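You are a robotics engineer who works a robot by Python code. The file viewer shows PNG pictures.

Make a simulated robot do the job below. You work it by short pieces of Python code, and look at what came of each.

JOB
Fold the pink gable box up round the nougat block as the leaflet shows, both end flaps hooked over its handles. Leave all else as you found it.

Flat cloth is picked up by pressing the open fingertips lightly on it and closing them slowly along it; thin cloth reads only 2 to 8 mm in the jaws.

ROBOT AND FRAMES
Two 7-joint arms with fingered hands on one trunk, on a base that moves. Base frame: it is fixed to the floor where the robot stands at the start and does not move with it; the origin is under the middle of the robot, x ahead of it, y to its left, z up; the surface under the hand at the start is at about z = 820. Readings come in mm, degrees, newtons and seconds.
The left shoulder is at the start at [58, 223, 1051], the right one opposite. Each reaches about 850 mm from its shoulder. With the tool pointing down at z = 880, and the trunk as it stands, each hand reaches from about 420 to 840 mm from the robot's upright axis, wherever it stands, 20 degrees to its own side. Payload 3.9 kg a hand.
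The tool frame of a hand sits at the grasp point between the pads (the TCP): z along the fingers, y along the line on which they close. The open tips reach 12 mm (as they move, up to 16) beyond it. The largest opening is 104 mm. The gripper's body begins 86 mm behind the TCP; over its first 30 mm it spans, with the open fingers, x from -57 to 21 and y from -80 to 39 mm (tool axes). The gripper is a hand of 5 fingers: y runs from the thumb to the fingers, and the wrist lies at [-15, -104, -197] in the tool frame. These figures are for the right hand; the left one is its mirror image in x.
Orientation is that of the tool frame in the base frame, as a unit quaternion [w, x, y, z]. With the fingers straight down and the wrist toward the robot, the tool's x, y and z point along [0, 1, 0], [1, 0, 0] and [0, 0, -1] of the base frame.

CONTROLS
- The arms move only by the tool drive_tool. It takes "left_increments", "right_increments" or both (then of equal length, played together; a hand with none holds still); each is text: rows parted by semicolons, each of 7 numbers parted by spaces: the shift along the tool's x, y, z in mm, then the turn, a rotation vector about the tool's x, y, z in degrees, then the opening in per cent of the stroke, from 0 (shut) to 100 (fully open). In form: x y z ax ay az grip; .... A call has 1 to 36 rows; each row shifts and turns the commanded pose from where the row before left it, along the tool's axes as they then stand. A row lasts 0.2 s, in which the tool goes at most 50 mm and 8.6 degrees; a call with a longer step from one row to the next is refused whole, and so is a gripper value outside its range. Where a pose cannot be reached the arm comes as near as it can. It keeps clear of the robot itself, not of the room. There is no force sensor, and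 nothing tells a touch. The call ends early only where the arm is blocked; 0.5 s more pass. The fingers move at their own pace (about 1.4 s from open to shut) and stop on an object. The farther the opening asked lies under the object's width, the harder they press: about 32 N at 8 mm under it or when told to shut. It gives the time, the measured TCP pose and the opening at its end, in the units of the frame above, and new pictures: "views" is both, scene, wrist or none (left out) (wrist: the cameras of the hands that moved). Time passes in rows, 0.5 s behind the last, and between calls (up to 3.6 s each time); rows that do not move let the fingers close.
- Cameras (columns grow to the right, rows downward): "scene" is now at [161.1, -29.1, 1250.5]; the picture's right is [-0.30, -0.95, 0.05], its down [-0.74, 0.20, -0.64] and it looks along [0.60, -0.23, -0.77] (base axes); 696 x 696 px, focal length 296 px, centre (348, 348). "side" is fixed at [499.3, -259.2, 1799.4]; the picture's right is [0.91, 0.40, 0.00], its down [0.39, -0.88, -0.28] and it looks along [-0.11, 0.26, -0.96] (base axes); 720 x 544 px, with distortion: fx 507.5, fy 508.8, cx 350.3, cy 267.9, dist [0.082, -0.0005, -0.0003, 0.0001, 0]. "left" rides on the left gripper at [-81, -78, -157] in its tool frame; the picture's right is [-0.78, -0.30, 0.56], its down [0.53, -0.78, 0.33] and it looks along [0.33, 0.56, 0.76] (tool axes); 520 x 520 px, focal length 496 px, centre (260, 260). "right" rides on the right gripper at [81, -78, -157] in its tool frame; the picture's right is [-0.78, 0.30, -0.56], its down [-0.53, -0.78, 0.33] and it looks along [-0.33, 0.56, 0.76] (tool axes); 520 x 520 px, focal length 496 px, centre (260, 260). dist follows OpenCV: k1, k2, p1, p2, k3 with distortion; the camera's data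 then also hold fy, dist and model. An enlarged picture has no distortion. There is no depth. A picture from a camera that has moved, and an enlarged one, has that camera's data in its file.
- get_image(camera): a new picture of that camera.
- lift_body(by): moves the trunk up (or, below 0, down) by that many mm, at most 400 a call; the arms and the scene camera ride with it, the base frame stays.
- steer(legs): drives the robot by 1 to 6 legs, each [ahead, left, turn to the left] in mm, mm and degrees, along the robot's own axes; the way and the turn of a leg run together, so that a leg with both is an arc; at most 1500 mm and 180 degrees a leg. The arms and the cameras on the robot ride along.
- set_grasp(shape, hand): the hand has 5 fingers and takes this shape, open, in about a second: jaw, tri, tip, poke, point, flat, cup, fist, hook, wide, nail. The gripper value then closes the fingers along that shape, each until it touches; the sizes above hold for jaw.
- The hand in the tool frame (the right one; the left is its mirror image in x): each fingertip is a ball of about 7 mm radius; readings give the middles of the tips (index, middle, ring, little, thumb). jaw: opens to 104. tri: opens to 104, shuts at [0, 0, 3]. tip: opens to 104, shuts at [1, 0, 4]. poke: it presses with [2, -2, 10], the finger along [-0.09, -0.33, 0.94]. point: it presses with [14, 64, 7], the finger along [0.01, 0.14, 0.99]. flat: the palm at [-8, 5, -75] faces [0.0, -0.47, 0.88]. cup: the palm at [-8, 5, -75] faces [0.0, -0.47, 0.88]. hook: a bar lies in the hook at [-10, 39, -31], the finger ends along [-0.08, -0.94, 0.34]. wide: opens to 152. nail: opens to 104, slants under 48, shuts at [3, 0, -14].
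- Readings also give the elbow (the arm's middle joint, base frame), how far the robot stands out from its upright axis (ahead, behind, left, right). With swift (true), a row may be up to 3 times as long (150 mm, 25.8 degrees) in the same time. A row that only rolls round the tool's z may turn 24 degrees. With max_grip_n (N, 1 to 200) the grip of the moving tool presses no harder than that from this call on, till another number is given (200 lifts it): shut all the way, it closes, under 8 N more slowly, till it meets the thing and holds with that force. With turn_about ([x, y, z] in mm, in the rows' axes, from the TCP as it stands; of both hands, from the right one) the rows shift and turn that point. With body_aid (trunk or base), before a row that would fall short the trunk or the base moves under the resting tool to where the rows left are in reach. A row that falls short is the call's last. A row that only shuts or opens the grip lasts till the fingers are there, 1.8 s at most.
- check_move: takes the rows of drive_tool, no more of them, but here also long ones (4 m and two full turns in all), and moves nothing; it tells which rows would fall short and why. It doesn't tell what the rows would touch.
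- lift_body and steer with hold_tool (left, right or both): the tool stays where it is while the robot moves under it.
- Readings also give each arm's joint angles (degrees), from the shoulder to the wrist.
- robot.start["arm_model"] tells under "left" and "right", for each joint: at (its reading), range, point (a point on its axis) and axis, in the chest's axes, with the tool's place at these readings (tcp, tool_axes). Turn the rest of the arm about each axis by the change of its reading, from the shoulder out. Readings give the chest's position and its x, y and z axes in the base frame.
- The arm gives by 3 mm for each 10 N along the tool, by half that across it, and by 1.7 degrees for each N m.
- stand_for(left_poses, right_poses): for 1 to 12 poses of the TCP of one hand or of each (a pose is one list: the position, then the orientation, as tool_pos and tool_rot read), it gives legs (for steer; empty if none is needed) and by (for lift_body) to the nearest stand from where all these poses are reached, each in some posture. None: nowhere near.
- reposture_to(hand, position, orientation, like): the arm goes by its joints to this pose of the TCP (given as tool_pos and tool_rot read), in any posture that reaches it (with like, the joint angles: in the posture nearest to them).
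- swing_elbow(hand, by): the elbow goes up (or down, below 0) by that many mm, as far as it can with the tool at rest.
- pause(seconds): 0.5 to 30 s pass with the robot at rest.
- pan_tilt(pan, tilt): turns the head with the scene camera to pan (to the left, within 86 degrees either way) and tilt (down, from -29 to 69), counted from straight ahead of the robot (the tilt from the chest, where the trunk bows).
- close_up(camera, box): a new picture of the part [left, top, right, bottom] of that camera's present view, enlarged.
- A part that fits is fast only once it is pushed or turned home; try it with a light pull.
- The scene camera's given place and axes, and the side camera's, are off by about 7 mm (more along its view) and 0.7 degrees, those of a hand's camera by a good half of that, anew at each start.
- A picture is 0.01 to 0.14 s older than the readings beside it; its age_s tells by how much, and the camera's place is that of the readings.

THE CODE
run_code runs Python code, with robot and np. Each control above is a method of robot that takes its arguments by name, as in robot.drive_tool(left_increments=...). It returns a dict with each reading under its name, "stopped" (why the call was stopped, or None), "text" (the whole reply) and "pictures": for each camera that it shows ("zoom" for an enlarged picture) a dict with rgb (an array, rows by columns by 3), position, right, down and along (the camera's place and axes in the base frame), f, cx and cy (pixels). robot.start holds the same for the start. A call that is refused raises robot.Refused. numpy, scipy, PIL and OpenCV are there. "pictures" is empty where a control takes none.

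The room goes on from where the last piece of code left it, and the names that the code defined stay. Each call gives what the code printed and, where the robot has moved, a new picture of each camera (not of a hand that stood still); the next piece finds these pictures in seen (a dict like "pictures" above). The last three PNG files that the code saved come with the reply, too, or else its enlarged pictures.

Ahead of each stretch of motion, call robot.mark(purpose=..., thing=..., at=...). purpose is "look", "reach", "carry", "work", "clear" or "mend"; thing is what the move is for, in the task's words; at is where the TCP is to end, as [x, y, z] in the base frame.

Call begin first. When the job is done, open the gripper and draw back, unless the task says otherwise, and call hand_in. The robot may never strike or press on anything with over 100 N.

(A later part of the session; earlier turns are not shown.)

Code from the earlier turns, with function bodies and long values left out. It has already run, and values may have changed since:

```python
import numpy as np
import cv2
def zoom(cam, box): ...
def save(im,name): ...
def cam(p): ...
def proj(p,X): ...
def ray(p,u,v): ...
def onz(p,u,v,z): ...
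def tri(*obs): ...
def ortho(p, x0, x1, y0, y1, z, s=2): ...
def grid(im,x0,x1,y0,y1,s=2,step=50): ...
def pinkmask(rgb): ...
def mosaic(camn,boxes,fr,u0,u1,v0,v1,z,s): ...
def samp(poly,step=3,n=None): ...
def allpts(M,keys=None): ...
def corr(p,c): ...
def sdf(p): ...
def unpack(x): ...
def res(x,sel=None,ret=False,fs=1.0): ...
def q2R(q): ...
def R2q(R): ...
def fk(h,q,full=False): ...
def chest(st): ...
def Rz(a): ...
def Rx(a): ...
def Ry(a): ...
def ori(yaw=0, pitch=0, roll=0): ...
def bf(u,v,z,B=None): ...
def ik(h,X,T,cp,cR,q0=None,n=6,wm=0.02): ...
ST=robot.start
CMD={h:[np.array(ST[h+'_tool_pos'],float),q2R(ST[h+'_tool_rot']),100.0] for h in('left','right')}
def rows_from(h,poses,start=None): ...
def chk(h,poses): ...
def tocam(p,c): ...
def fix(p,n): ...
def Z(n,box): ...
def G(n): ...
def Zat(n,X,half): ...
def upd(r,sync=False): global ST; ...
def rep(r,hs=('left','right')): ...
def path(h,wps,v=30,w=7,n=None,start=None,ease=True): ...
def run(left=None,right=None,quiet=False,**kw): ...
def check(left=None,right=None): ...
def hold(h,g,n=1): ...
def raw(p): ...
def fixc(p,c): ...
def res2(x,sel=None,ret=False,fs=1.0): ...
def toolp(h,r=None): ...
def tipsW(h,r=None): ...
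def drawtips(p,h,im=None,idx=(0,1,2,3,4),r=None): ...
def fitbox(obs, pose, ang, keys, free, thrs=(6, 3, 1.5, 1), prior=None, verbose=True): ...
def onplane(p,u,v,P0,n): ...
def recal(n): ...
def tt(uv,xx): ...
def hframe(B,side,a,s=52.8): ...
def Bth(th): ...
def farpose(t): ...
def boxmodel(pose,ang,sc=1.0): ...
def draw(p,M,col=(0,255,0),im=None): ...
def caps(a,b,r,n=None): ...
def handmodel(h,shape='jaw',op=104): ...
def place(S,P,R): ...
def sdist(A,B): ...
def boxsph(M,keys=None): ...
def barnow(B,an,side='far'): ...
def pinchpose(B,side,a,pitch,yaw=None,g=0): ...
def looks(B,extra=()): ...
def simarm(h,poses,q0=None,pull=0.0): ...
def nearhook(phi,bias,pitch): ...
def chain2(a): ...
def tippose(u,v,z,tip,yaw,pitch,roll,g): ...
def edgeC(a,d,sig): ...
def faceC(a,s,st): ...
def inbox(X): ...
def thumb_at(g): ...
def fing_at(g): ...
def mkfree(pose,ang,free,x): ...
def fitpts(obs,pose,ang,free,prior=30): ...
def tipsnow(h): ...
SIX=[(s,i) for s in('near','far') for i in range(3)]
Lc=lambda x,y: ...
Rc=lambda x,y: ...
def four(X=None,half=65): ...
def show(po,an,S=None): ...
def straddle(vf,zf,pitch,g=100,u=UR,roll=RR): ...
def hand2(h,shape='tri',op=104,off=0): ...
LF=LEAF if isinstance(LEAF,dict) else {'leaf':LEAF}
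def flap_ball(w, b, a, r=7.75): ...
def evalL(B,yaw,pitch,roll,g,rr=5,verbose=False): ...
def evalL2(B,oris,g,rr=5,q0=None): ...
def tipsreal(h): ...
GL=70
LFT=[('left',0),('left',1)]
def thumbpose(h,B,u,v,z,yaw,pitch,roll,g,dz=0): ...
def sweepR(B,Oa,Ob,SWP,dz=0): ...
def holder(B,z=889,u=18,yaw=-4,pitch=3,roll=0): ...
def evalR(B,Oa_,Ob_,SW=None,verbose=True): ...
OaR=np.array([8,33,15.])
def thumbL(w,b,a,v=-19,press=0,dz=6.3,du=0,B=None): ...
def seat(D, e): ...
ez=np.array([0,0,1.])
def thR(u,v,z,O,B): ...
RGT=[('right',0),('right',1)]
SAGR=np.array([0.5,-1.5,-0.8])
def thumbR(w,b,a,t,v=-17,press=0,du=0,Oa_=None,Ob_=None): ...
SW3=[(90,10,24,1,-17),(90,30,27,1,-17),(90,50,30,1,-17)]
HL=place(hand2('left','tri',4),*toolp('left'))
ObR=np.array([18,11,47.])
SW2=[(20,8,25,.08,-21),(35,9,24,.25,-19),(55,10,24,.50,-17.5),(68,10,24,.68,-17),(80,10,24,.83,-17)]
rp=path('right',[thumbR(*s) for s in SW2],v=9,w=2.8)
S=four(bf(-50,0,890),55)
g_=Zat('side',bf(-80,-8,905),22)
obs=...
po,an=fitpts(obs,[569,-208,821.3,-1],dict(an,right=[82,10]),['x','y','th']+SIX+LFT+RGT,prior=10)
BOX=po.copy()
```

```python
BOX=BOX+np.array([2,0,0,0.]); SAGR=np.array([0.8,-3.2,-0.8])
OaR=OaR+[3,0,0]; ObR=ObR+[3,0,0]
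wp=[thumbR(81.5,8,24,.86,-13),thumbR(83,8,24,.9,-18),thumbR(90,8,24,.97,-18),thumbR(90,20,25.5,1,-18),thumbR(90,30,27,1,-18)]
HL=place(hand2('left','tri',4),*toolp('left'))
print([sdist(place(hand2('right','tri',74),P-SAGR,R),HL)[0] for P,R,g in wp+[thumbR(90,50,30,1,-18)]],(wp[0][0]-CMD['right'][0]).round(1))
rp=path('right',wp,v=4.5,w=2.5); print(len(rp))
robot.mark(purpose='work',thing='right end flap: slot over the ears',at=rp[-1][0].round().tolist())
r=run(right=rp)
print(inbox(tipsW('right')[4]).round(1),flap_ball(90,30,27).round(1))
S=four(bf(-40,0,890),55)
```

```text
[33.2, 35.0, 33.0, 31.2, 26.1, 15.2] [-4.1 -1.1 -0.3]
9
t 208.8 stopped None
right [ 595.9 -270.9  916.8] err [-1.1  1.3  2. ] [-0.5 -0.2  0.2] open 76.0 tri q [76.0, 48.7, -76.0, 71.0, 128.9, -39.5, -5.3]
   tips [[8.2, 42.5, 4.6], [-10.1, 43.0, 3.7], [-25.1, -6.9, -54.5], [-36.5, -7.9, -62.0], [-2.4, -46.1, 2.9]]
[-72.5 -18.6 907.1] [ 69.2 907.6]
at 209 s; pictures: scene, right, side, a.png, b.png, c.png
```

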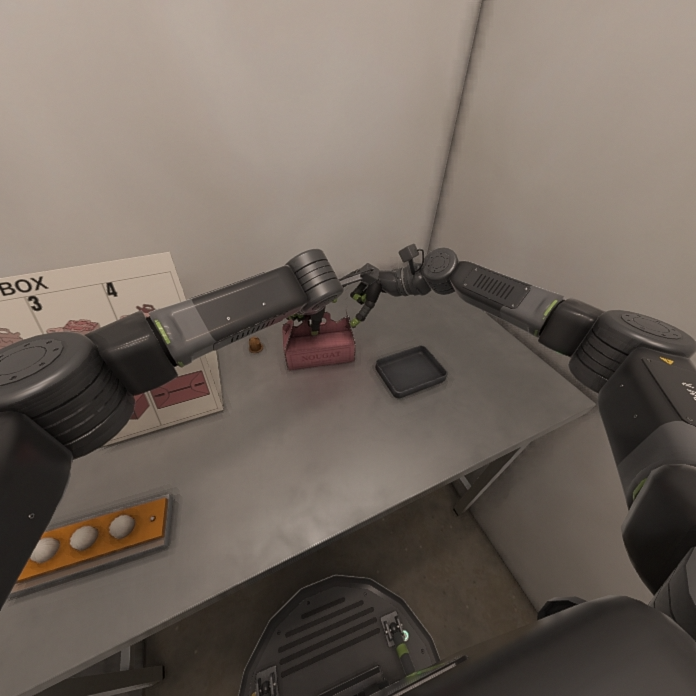

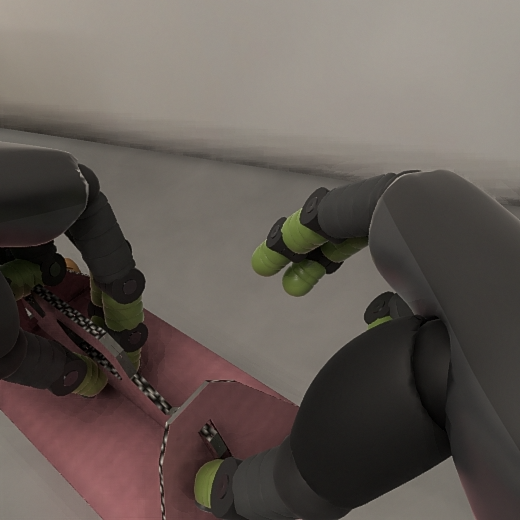

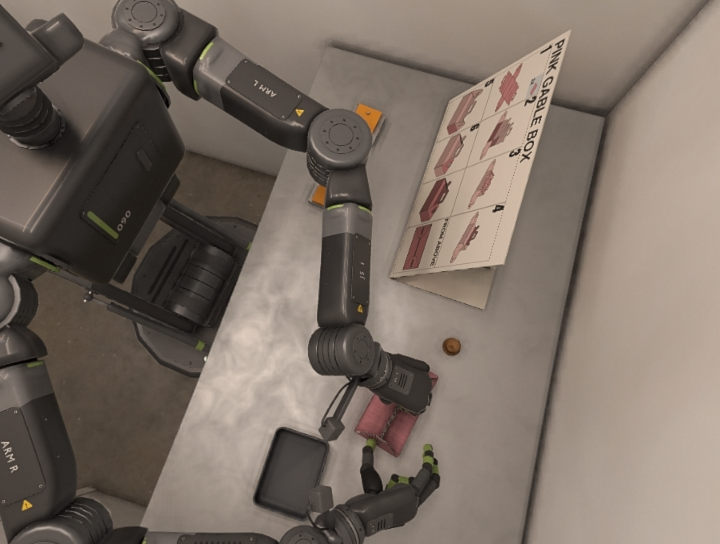

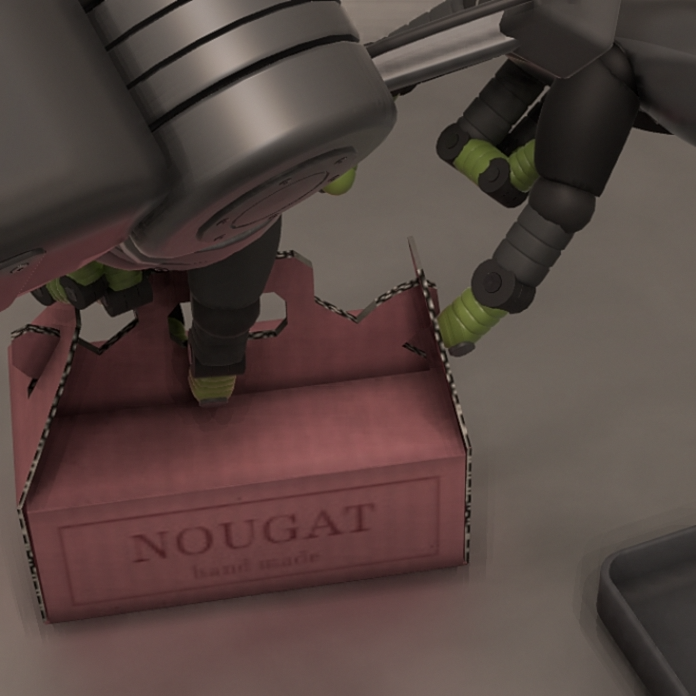

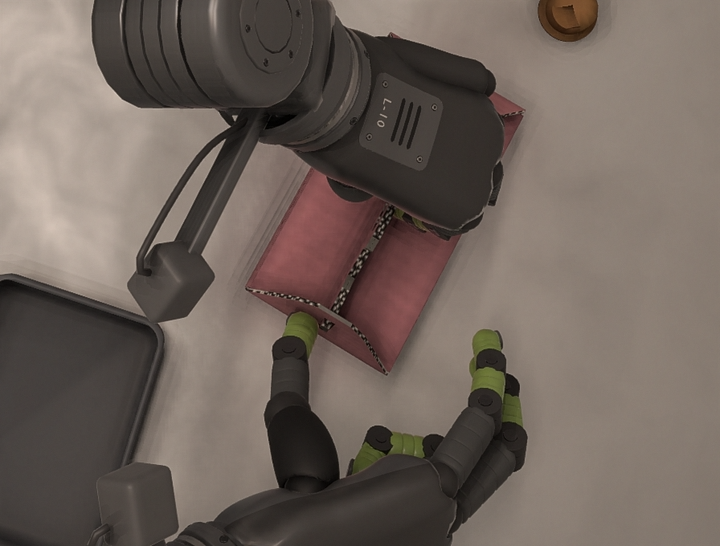

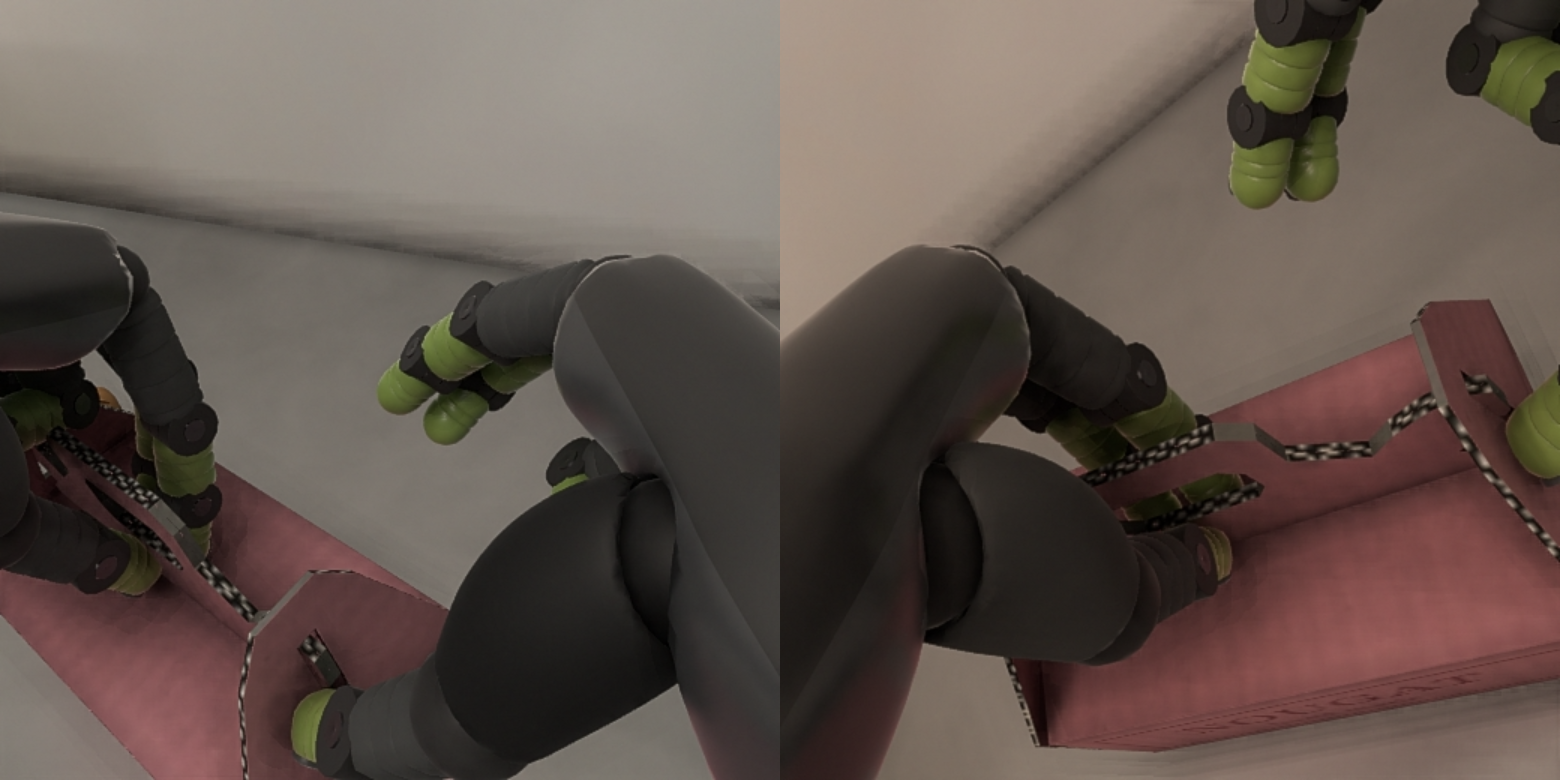

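```python
obs=[(S[0],'left_w2',0,(45,622)),(S[0],'left_w2',1,(21,507)),(S[0],'right_w2',1,(469,452)),(S[0],'right_w2',0,(467,564)),(S[0],'right_g',2,(411,237)),
(S[1],'right_g',5,(247,289)),(S[1],'right_g',0,(388,373)),(S[1],'left_g',0,(524,111)),(S[1],'right_g',2,(352,326)),(S[1],'right_g',3,(322,307)),
(S[2],'right_g',2,Rc(313,572)),(S[2],'right_g',3,Rc(250,636)),(S[2],'near_h',14,Rc(147,509)),(S[2],'far_h',14,Rc(160,498)),
(S[3],'near_h',14,Lc(1216,440)),(S[3],'far_h',14,Lc(1212,426)),(S[3],'near_h',16,Lc(1286,459)),(S[3],'right_g',2,Lc(1415,322)),(S[3],'right_g',3,Lc(1441,404)),(S[3],'left_w2',0,Lc(1042,746)),(S[3],'right_g',0,Lc(1488,300)),
(S[0],'near_h',17,(355,320)),(S[0],'near_h',14,(292,257)),(S[0],'left_g',3,(76,335))]
po,an=fitpts(obs,[568,-207,821.3,-7],dict(an,right=[90,22]),['x','y','th']+SIX+LFT+RGT,prior=10)
BOX=po.copy()
M=show(po,an,S)
print(inbox(tipsW('right')[4]).round(1),[inbox(t).round(1) for t in tipsW('left')[[0,1,4]]])
g_=Zat('side',bf(-70,-4,905),22); save(np.hstack([g_['rgb'],draw(g_,M)]),'b.png')
```

```text
resid [ 6.4  3.1  1.4  6.3  0.9  1.5  2.1  1.4  2.3  3.1  0.7  0.9  0.9  0.9
  3.3  2.2  3.3  1.1  0.6 34.   1.1  5.   4.4  5.9]
[ 569.8 -202.5  821.3   -7.5] {'near': array([ 95.,  84., -95.]), 'far': array([ 88.,  95., -91.]), 'left': array([93., 28.]), 'right': array([85., 16.])}
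near shoulder [ 75.  -36.1 876.5] base [ 75.    4.4 877.2] hole [ 15.7   1.9 902.5] [ 1.570e+01 -1.000e-01  9.227e+02] top [ 23.6  -1.5 936.7] ear [6.630e+01 4.000e-01 9.182e+02]
far shoulder [ 75.   43.7 876.6] base [ 75.    3.2 875.1] hole [ 15.7   2.8 900.5] [ 15.7   2.5 920.8] top [ 23.6   2.3 934.9] ear [ 66.3   2.6 916.3]
[-80.4  -7.5 907.1] [array([ -3.9,   5.7, 895.4]), array([ 16.2,   8.3, 893.7]), array([  4.6,  -6.5, 893.8])]
at 209 s; pictures: a.png, c.png, b.png
```

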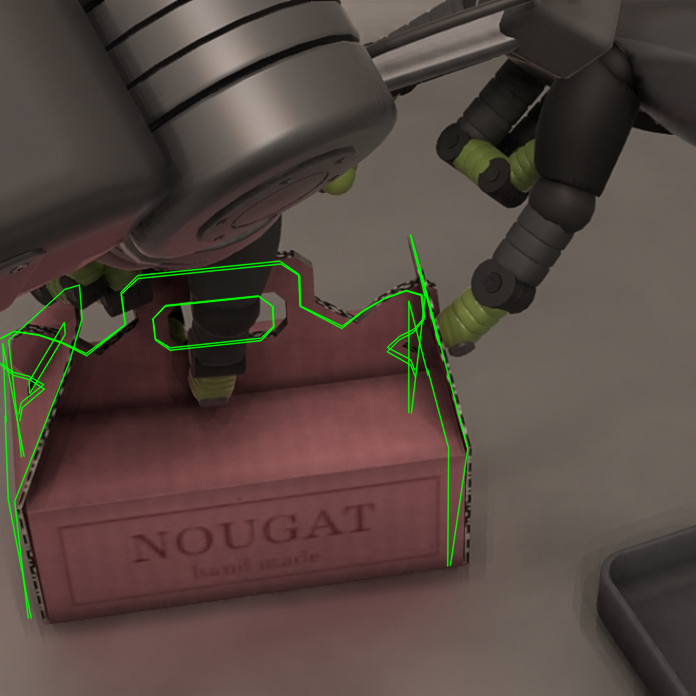

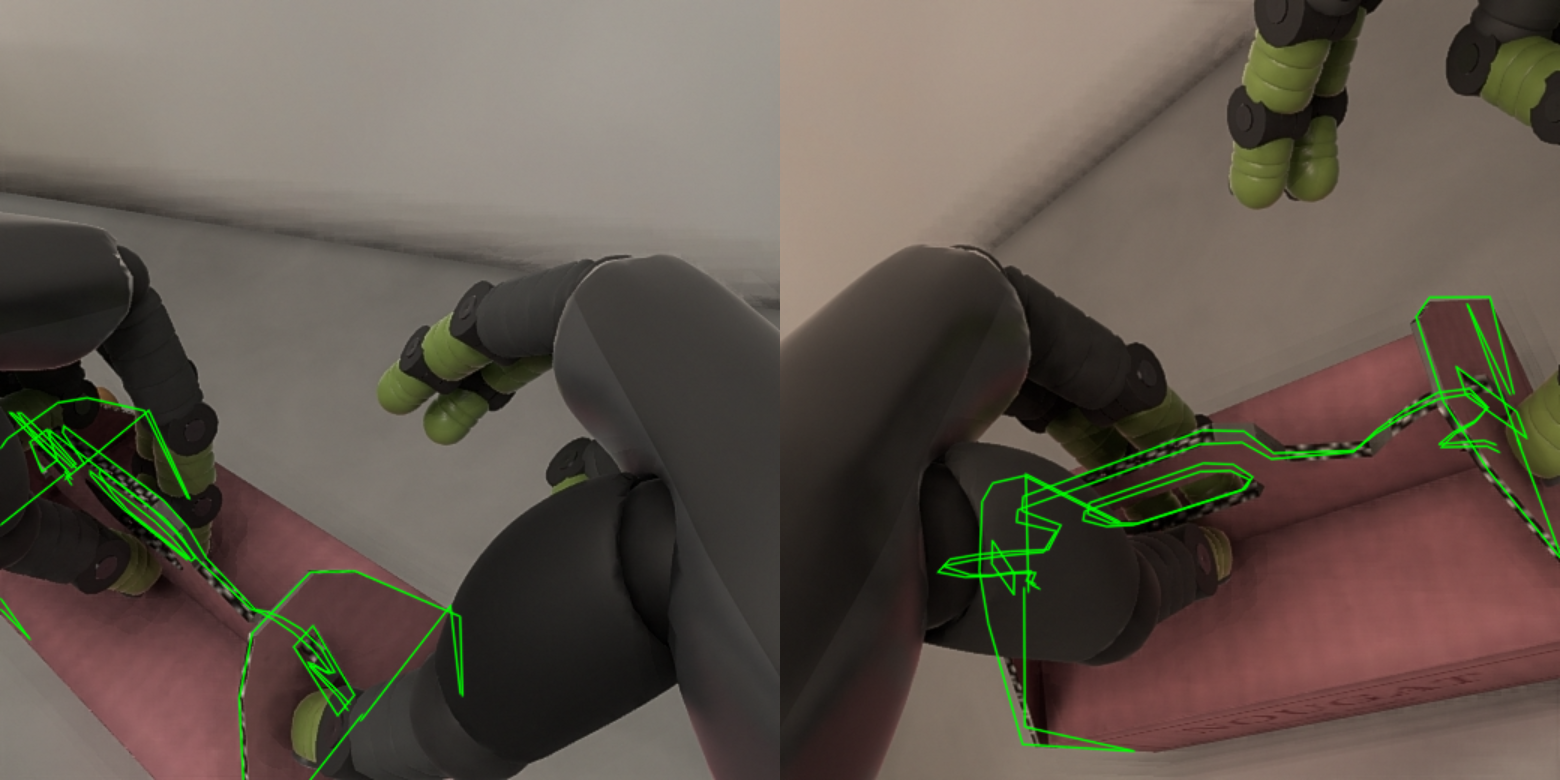

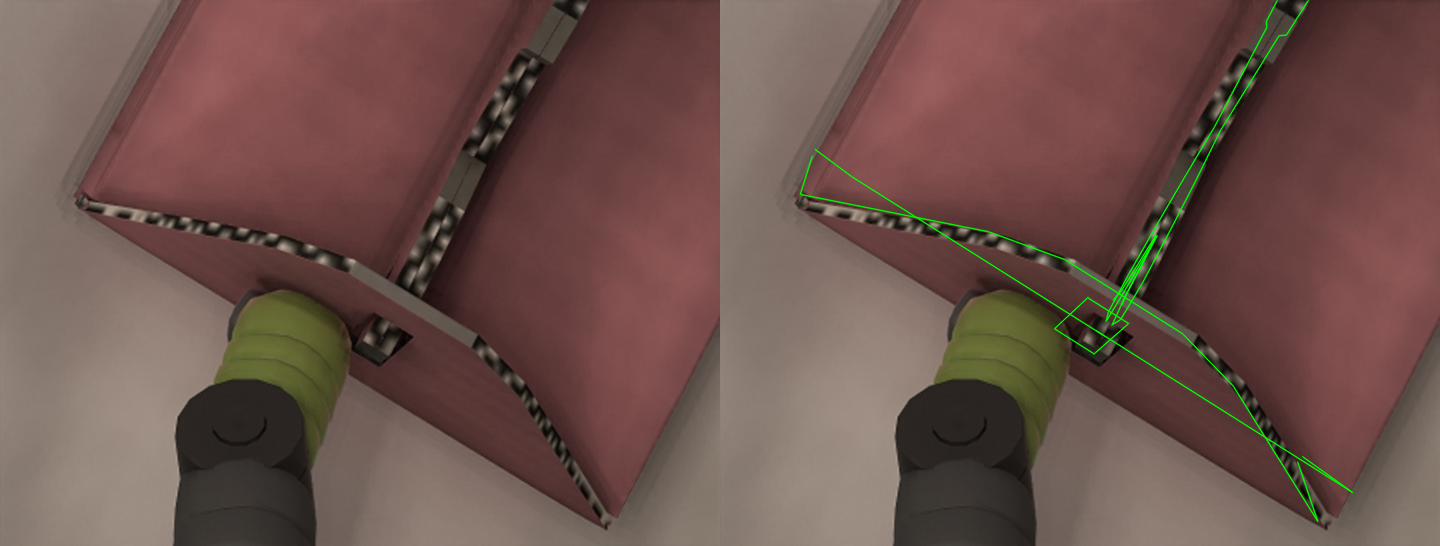

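```python
obs[19]=(S[3],'left_w2',1,Lc(1042,746))
po,an=fitpts(obs,[568,-207,821.3,-7],{'near':[90,86,-86],'far':[90,86,-86],'left':[90,29],'right':[90,16]},['x','y','th']+SIX+LFT+RGT,prior=10)
BOX=po.copy()
M=show(po,an,S)
print(inbox(tipsW('right')[4]).round(1),[inbox(t).round(1) for t in tipsW('left')[[0,1,4]]])
a=Zat('left',bf(-64,0,918),48); b=Zat('right',bf(-64,0,918),48); d=Zat('scene',bf(-62,0,910),22)
save(np.hstack([cv2.resize(a['rgb'],(600,600)),cv2.resize(b['rgb'],(600,600)),cv2.resize(d['rgb'],(600,600))]),'b.png')
```

```text
resid [0.4 0.9 1.9 1.2 1.2 0.4 1.2 1.8 2.  2.8 0.9 1.2 0.4 0.8 0.8 0.8 0.4 1.4
 1.  4.5 1.4 0.6 1.  5.5]
[ 568.1 -206.9  821.3   -6.2] {'near': array([ 92.,  82., -88.]), 'far': array([ 90.,  85., -85.]), 'left': array([91., 28.]), 'right': array([90., 12.])}
near shoulder [ 75.  -39.4 876.7] base [7.500e+01 8.000e-01 8.808e+02] hole [ 1.570e+01 -8.000e-01  9.062e+02] [ 15.7  -2.  926.4] top [ 23.6  -2.9 940.5] ear [ 66.3  -1.8 921.9]
far shoulder [ 75.   41.2 876.7] base [ 75.    0.9 880.4] hole [1.570e+01 8.000e-01 9.058e+02] [1.570e+01 8.000e-01 9.261e+02] top [2.360e+01 7.000e-01 9.402e+02] ear [6.630e+01 8.000e-01 9.216e+02]
[-75.6  -8.  907.1] [array([6.000e-01, 6.800e+00, 8.954e+02]), array([ 20.6,   9.9, 893.7]), array([  9.3,  -5.2, 893.8])]
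at 209 s; pictures: a.png, c.png, b.png
```

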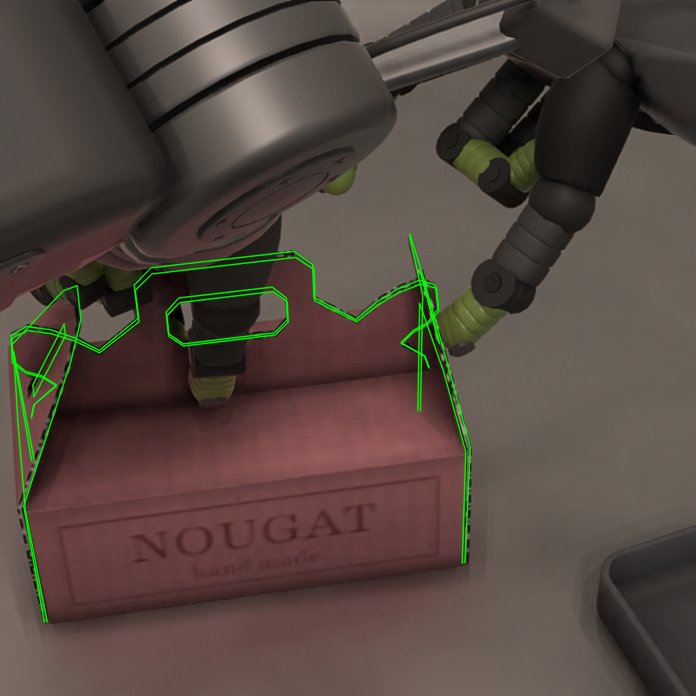

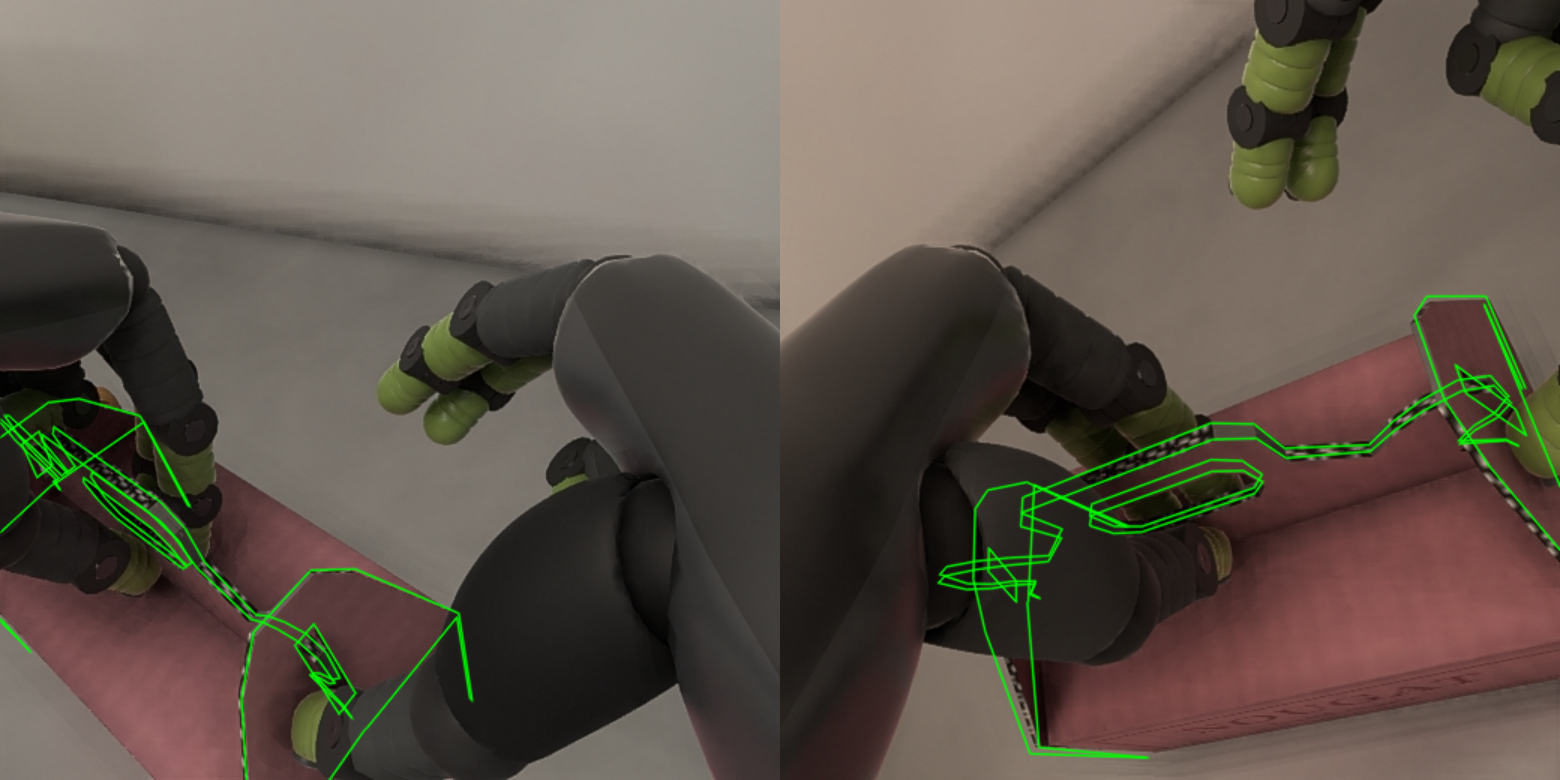

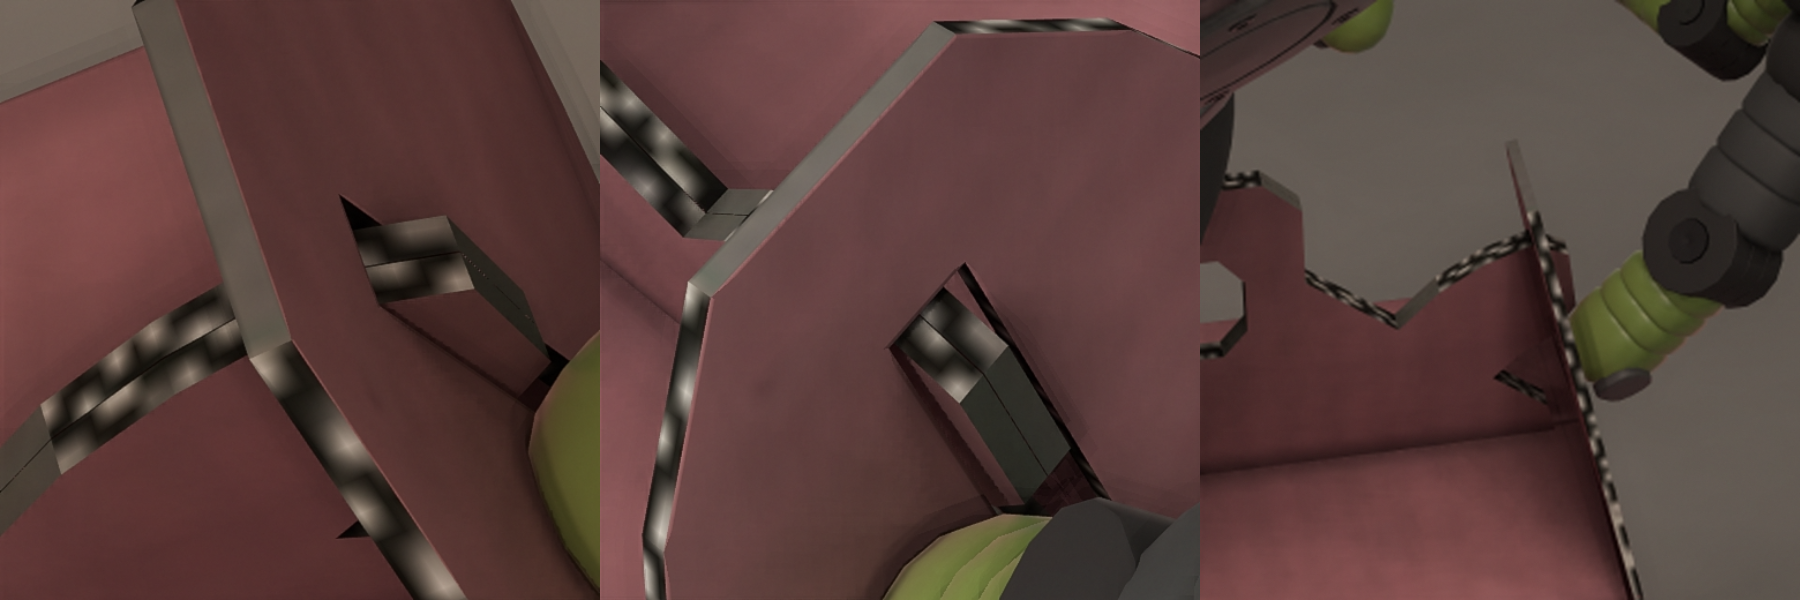

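```python
def thR2(w,b,a,O,v=-9,press=0,du=0,B=None):
    B=BOX if B is None else B
    u,z=flap_ball(w,b,a,7.75-press); R=ori(B[3]+O[0],O[1],O[2]); tt_=np.array([-0.8,-45.5,2.8])
    return (bf(-(u+du),v,z,B)-R@tt_+SAGR,R,GL)
Mx=boxsph(boxmodel(BOX,dict(an,right=[90,50])))
PLm,RLm=toolp('left')
for dyaw in (0,-6):
  HL=place(hand2('left','tri',4),PLm,Rz(dyaw)@RLm)
  for O in [(27.8,11,47),(22,15,47),(22,20,47),(20,22,50),(16,18,50),(24,24,47)]:
    P,R,g=thR2(90,50,29,O,v=-10.5); H=place(hand2('right','tri',74),P-SAGR,R)
    print(dyaw,O,sdist({k:x for k,x in H.items() if k!='tpad'},Mx),sdist(H,HL),simarm('right',path('right',[(P,R,g)],n=5))[-1][0])
```

```text
0 (27.8, 11, 47) (-0.5, 'thumb', 'near_h') (13.5, 'cam', 'cam') [ 76.  48. -76.  71. 129. -38.  -4.]
0 (22, 15, 47) (2.3, 'thumb', 'near_h') (3.7, 'cam', 'cam') [ 77.  53. -82.  81. 122. -24.   7.]
0 (22, 20, 47) (3.9, 'thumb', 'near_h') (2.9, 'cam', 'cam') [ 77.  55. -85.  85. 119. -16.  11.]
0 (20, 22, 50) (4.9, 'thumb', 'near_h') (8.4, 'cam', 'cam') [ 77.  56. -87.  87. 119. -10.  14.]
0 (16, 18, 50) (4.6, 'thumb', 'near_h') (4.1, 'cam', 'cam') [ 82.  56. -93.  88. 115. -10.  22.]
0 (24, 24, 47) (4.7, 'thumb', 'near_h') (6.3, 'cam', 'cam') [ 76.  56. -84.  87. 120. -12.   8.]
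-6 (27.8, 11, 47) (-0.5, 'thumb', 'near_h') (25.3, 'cam', 'cam') [ 76.  48. -76.  71. 129. -38.  -4.]
-6 (22, 15, 47) (2.3, 'thumb', 'near_h') (13.9, 'cam', 'cam') [ 77.  53. -82.  81. 122. -24.   7.]
-6 (22, 20, 47) (3.9, 'thumb', 'near_h') (10.9, 'cam', 'cam') [ 77.  55. -85.  85. 119. -16.  11.]
-6 (20, 22, 50) (4.9, 'thumb', 'near_h') (15.6, 'cam', 'cam') [ 77.  56. -87.  87. 119. -10.  14.]
-6 (16, 18, 50) (4.6, 'thumb', 'near_h') (12.1, 'cam', 'cam') [ 82.  56. -93.  88. 115. -10.  22.]
-6 (24, 24, 47) (4.7, 'thumb', 'near_h') (12.9, 'cam', 'cam') [ 76.  56. -84.  87. 120. -12.   8.]
at 209 s; pictures: none, as the robot has not moved
```

```python
Pl,Rl,_=CMD['left']
lp=[(Pl-ez*1.5,Rl,0),(Pl-ez*2.6,Rz(-1)@Rl,0),(Pl-ez*2.6,Rz(-2)@Rl,0),(Pl-ez*2.6,Rz(-3.5)@Rl,0),(Pl-ez*2.6,Rz(-5)@Rl,0)]
cur=tuple(CMD['right'])
print(inbox(cur[0]-SAGR+cur[1]@np.array([-0.8,-45.5,2.8])).round(1))
rp=[cur,cur]+path('right',[thR2(90,34,28,(26,14,47.5),v=-9.5),thR2(90,44,29,(24.5,16,48),v=-10.5),thR2(90,51,29.5,(24,17,48),v=-11,press=1)],v=3.5,w=2)
print(len(rp))
robot.mark(purpose='work',thing='right end flap: gable down over the ears',at=rp[-1][0].round().tolist())
r=run(left=lp,right=rp)
print(inbox(tipsW('right')[4]).round(1),flap_ball(90,51,29.5).round(1))
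S=four(bf(-20,0,890),55)
```

```text
[-72.4  -7.9 907.2]
8
t 210.9 stopped None
left [ 570.4 -198.2  896.1] err [-0.4  2.4 -4.8] [0.4 0.4 0.2] open 0.0 tri q [88.9, -2.9, -87.7, 66.6, 46.4, -75.0, 75.4]
   tips [[-10.7, 5.4, 3.0], [8.6, 7.9, 4.6], [26.1, -5.3, -65.0], [36.5, -5.9, -71.2], [0.3, -7.3, 3.2]]
right [ 596.1 -264.2  917.8] err [ 0.3 -0.5  3.2] [0.  0.  0.1] open 73.7 tri q [75.0, 52.6, -79.3, 81.1, 123.6, -23.7, 4.4]
   tips [[8.2, 42.5, 4.6], [-10.1, 43.0, 3.7], [-25.1, -6.9, -54.5], [-36.5, -7.9, -62.0], [1.7, -44.1, 3.1]]
[-59.   -8.9 908.5] [ 58.  904.9]
at 211 s; pictures: scene, right, left, side, a.png, b.png, c.png
```

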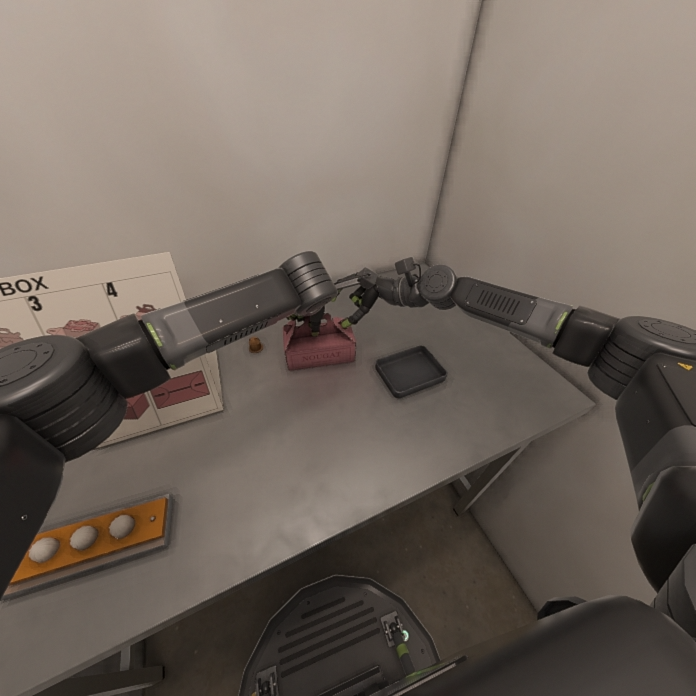

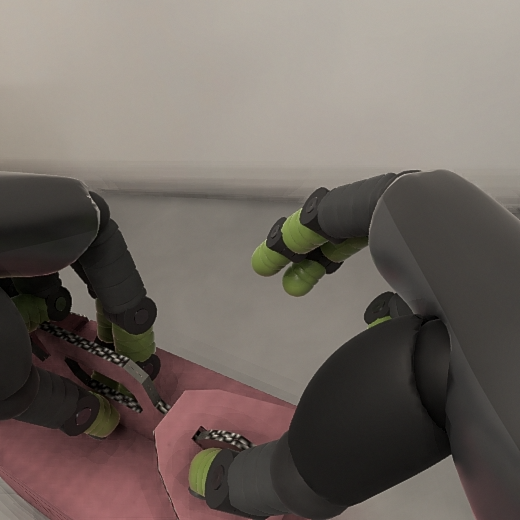

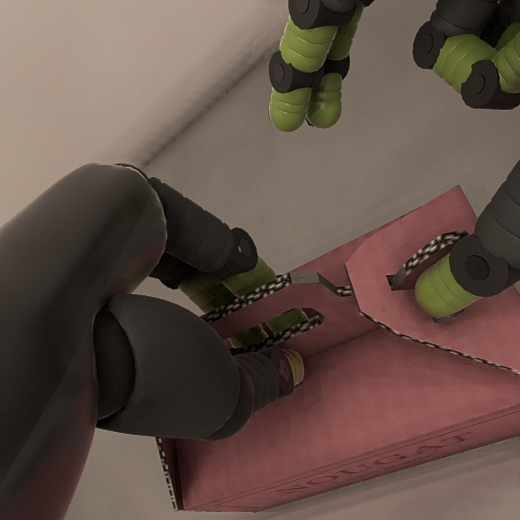

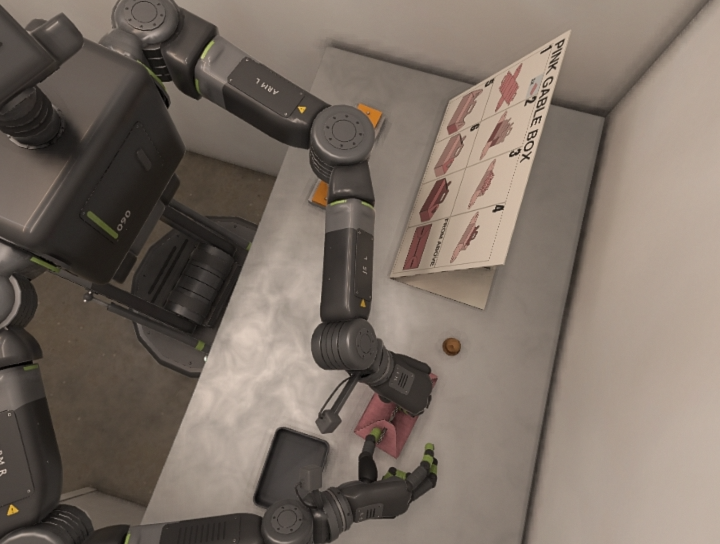

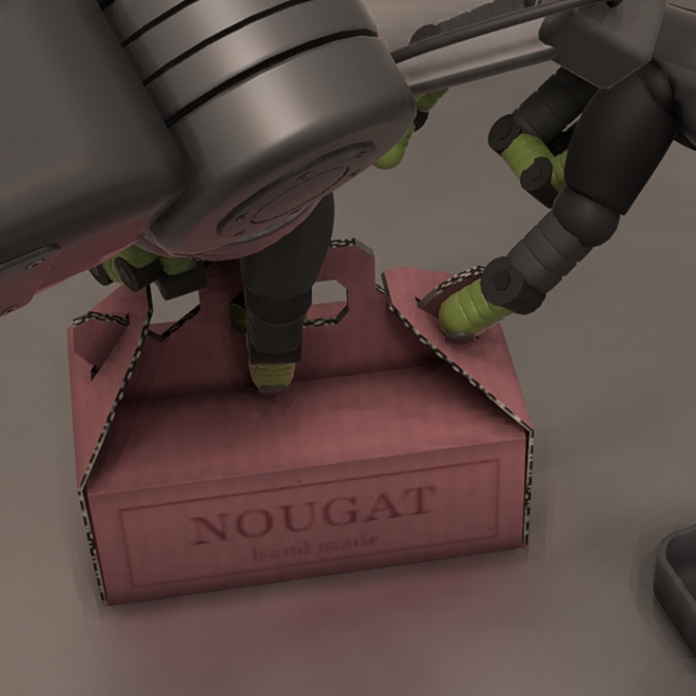

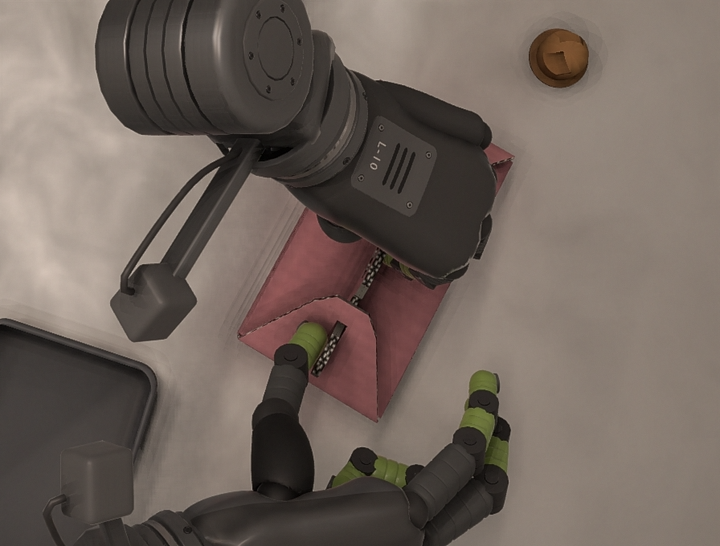

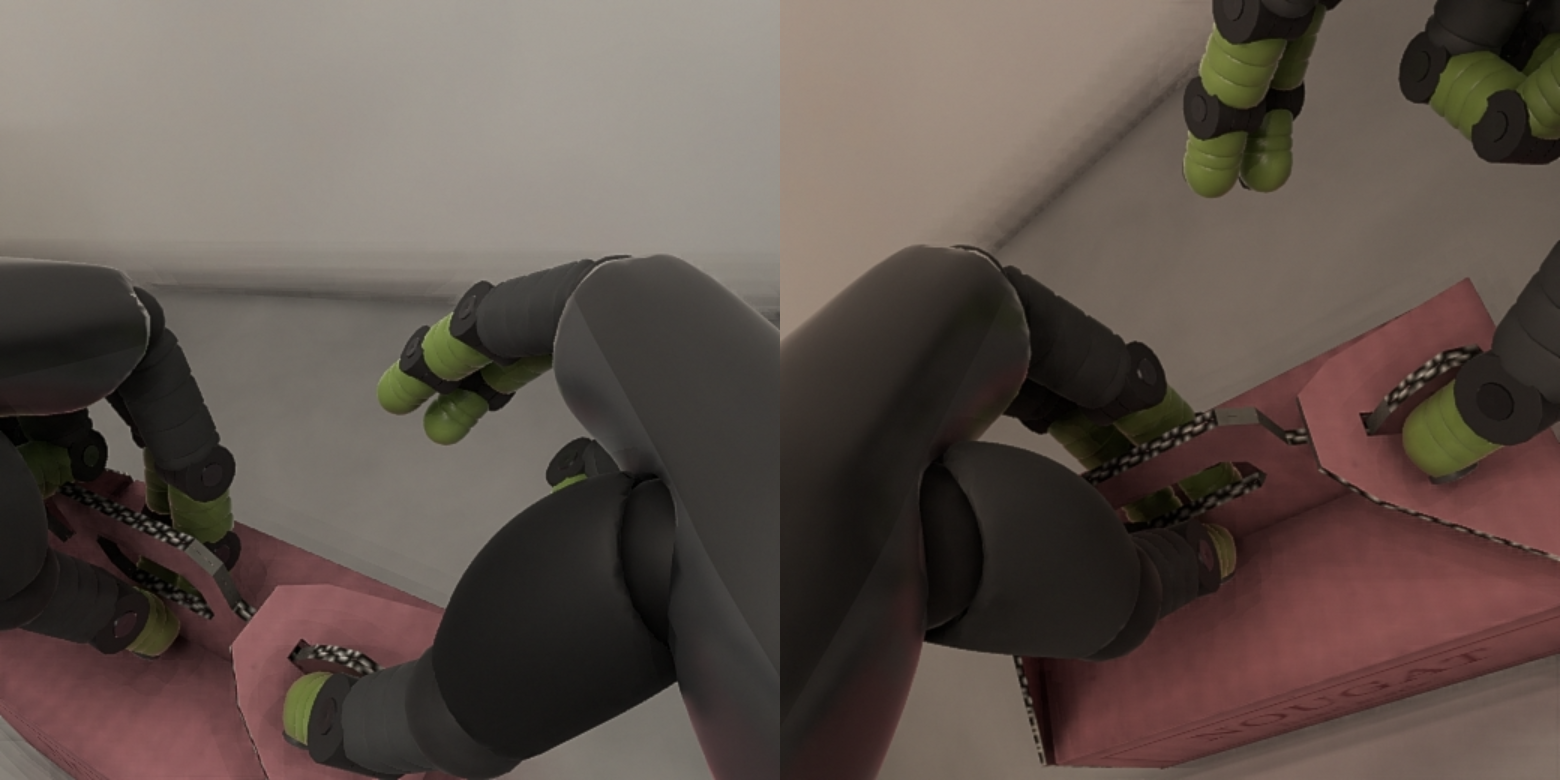

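```python
obs=[(S[0],'left_w2',0,(104,604)),(S[0],'left_w2',1,(82,488)),(S[0],'right_w2',1,(531,433)),(S[0],'right_w2',0,(526,546)),(S[0],'right_g',2,(385,270)),(S[0],'right_g',3,(390,305)),
(S[1],'right_g',5,(239,334)),(S[1],'right_g',0,(377,420)),(S[1],'left_g',0,(514,158)),(S[1],'right_g',2,(368,316)),(S[1],'right_g',3,(338,297)),
(S[2],'right_g',2,Rc(277,587)),(S[2],'right_g',3,Rc(231,649)),(S[2],'near_h',14,Rc(183,549)),(S[2],'far_h',14,Rc(193,540)),
(S[3],'near_h',14,Lc(1219,424)),(S[3],'far_h',14,Lc(1215,409)),(S[3],'near_h',16,Lc(1290,443)),(S[3],'right_g',2,Lc(1299,399)),(S[3],'right_g',3,Lc(1319,468)),(S[3],'left_w2',1,Lc(1046,764)),(S[3],'right_g',0,Lc(1468,278)),
(S[0],'near_h',14,(355,245)),(S[0],'left_g',3,(150,315))]
po,an=fitpts(obs,BOX,dict(an,right=[90,47]),['x','y','th']+SIX+LFT+RGT,prior=10)
BOX=po.copy(); M=show(po,an)
print(inbox(tipsW('right')[4]).round(1))
SAG=np.array([1.0,-1.8,6.3])
def thL2(w,b,a,O,v=-17,press=0,du=0):
    u,z=flap_ball(w,b,a,7.75-press); R=ori(BOX[3]+O[0],O[1],O[2]); tt_=np.array([0,-44,2.7])
    return (bf(u+du,v,z)-R@tt_+SAG,R,70)
OL=(-14,15,-43)
Pl,Rl,_=CMD['left']
lp=[(Pl,Rl,0),(Pl+ez*1,Rl,16),(Pl+ez*5,Rl,34)]
lp+=path('left',[(bf(20,0,920)+SAG,ori(BOX[3]+3,5,-8),56,14),(bf(50,4,940)+SAG,ori(BOX[3]-5,10,-24),70),(bf(72,14,940)+SAG,ori(BOX[3]-11,13,-36),70),thL2(90,28,33,OL,v=-17,press=-7)+(12,)],v=18,w=6,start=lp[-1])
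Bs=boxsph(M); HR=place(hand2('right','tri',74),*toolp('right')); CAP={'cap':np.array([[629,-62,835,25.]])}
qs=simarm('left',lp)
for (P,R,g),q in zip(lp,qs):
    H=place(hand2('left','tri',max(g,4)*1.04),P-SAG,R); print(inbox(P-SAG).round(),round(g),sdist(H,Bs),sdist(H,HR)[0],sdist(H,LF)[0],sdist(H,CAP)[0],q[0],q[1])
check(left=lp)
```

```text
resid [0.7 0.7 1.7 1.1 1.2 1.3 1.8 1.2 1.5 2.2 2.1 0.6 1.4 0.6 0.1 0.  0.1 0.2
 1.2 0.6 2.4 1.1 0.7 3.6]
[ 567.8 -208.1  821.3   -6.5] {'near': array([ 91.,  86., -90.]), 'far': array([ 90.,  86., -86.]), 'left': array([90., 34.]), 'right': array([89., 50.])}
near shoulder [ 75.  -40.2 876.7] base [7.500e+01 2.000e-01 8.789e+02] hole [ 15.7  -1.2 904.3] [ 15.7  -2.3 924.6] top [ 23.6  -3.1 938.6] ear [ 66.3  -2.1 920.1]
far shoulder [ 75.   41.1 876.7] base [7.500e+01 7.000e-01 8.791e+02] hole [1.570e+01 5.000e-01 9.045e+02] [1.570e+01 3.000e-01 9.248e+02] top [2.360e+01 2.000e-01 9.389e+02] ear [6.630e+01 3.000e-01 9.203e+02]
[-57.7  -8.5 908.5]
[ 10.   1. 895.] 0 (3.5, 'fing', 'far_h') 18.9 113.3 105.9 [ 89.  -3. -87.  66.  46. -75.  75.] [ 329.  100. 1092.]
[ 10.   1. 896.] 16 (4.1, 'fing', 'far_h') 18.8 114.0 106.6 [ 89.  -3. -87.  66.  46. -75.  75.] [ 329.  100. 1093.]
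[ 10.   1. 900.] 34 (6.9, 'fing', 'near_h') 18.4 116.9 109.6 [ 90.  -3. -87.  66.  47. -75.  75.] [ 329.  100. 1095.]
[ 12.   1. 906.] 40 (13.6, 'fing', 'far_h') 26.7 118.9 111.8 [ 90.  -2. -87.  68.  47. -74.  75.] [ 331.  110. 1096.]
[ 18.   0. 918.] 53 (16.9, 'fing', 'left_g') 46.1 121.8 114.7 [ 90.   2. -85.  73.  47. -72.  75.] [ 332.  130. 1096.]
[ 26.  -0. 926.] 59 (16.5, 'fing', 'left_g') 49.1 120.7 113.9 [ 89.   6. -84.  77.  46. -68.  75.] [ 331.  155. 1092.]
[ 35.   1. 934.] 63 (19.0, 'tpad', 'left_g') 55.2 106.6 111.5 [ 88.  11. -82.  81.  47. -64.  75.] [ 328.  181. 1085.]
[ 45.   3. 939.] 68 (16.1, 'tpad', 'left_g') 62.8 87.4 107.1 [ 86.  15. -80.  83.  47. -58.  74.] [ 323.  205. 1076.]
[ 55.   5. 940.] 70 (14.1, 'tpad', 'left_g') 70.8 66.9 99.2 [ 83.  19. -78.  85.  49. -52.  72.] [ 316.  225. 1065.]
[ 67.   9. 940.] 70 (15.9, 'tpad', 'left_g') 80.5 44.2 90.4 [ 81.  22. -77.  84.  53. -45.  68.] [ 308.  243. 1055.]
[ 72.  15. 940.] 70 (17.3, 'tpad', 'left_g') 84.4 26.6 83.7 [ 79.  23. -76.  83.  58. -39.  64.] [ 303.  252. 1046.]
[ 73.  22. 932.] 70 (10.7, 'tpad', 'near_h') 83.0 12.3 71.5 [ 77.  23. -75.  79.  63. -33.  59.] [ 300.  252. 1036.]
[ 73.  26. 927.] 70 (6.3, 'tpad', 'near_h') 82.2 4.1 63.7 [ 76.  23. -75.  77.  67. -30.  55.] [ 299.  251. 1030.]
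13 rows: ['every row is in reach']
at 211 s; pictures: scene, side
```

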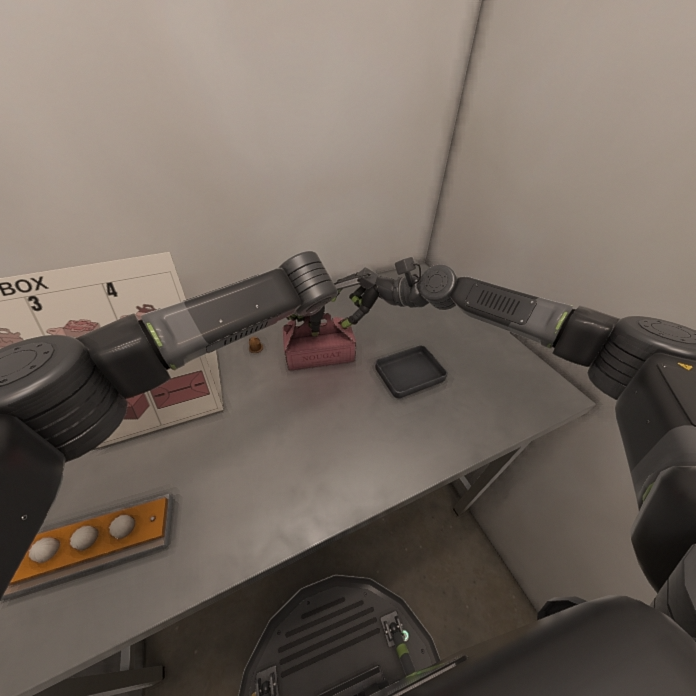

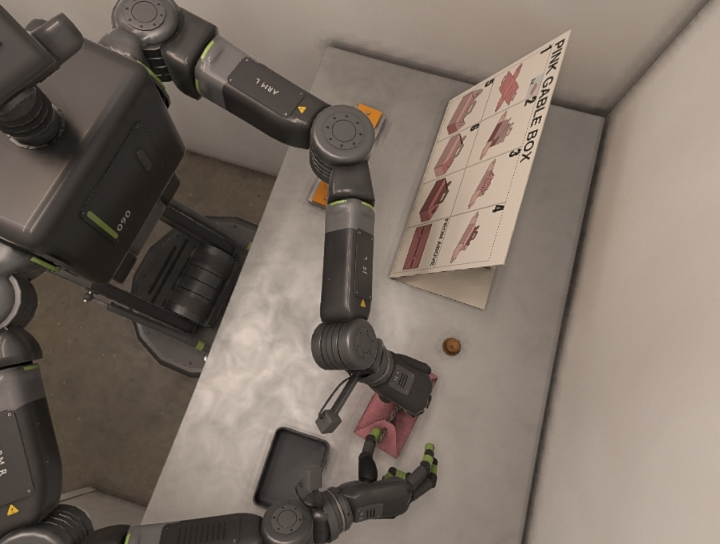

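```python
M56=boxsph(boxmodel(BOX,{'near':[90,98,-98],'far':[90,98,-98],'left':[89,56],'right':[89,56]}))
for O in [(-14,15,-43),(-6,15,-30),(0,15,-30),(0,15,-22),(-4,12,-25)]:
    out=[]
    for st_,Mb in [((90,28,34,-7),Bs),((89,56,33,0),M56)]:
        P,R,g=thL2(*st_[:3],O,v=-15,press=st_[3]); H=place(hand2('left','tri',74),P-SAG,R)
        out.append((sdist({k:x for k,x in H.items() if k!='tpad'},Mb),sdist(H,HR),sdist(H,LF)[:2]))
    print(O,out)
```

```text
(-14, 15, -43) [((19.5, 'thumb', 'near_h'), (81.6, 'fing', 'fing'), (4.3, 'wrist')), ((11.9, 'thumb', 'near_h'), (62.7, 'fing', 'fing'), (17.0, 'wrist'))]
(-6, 15, -30) [((19.8, 'thumb', 'near_h'), (88.3, 'fing', 'fing'), (36.7, 'palm')), ((14.7, 'thumb', 'near_h'), (69.2, 'fing', 'fing'), (52.5, 'palm'))]
(0, 15, -30) [((20.1, 'thumb', 'near_h'), (97.2, 'fing', 'fing'), (40.0, 'palm')), ((15.7, 'thumb', 'near_h'), (78.1, 'fing', 'fing'), (56.4, 'palm'))]
(0, 15, -22) [((19.8, 'thumb', 'near_h'), (93.8, 'fing', 'fing'), (54.8, 'palm')), ((15.5, 'thumb', 'left_g'), (74.8, 'fing', 'fing'), (71.4, 'palm'))]
(-4, 12, -25) [((19.3, 'thumb', 'near_h'), (86.9, 'fing', 'fing'), (46.8, 'palm')), ((14.8, 'thumb', 'near_h'), (68.3, 'fing', 'fing'), (62.6, 'palm'))]
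at 211 s; pictures: none, as the robot has not moved
```

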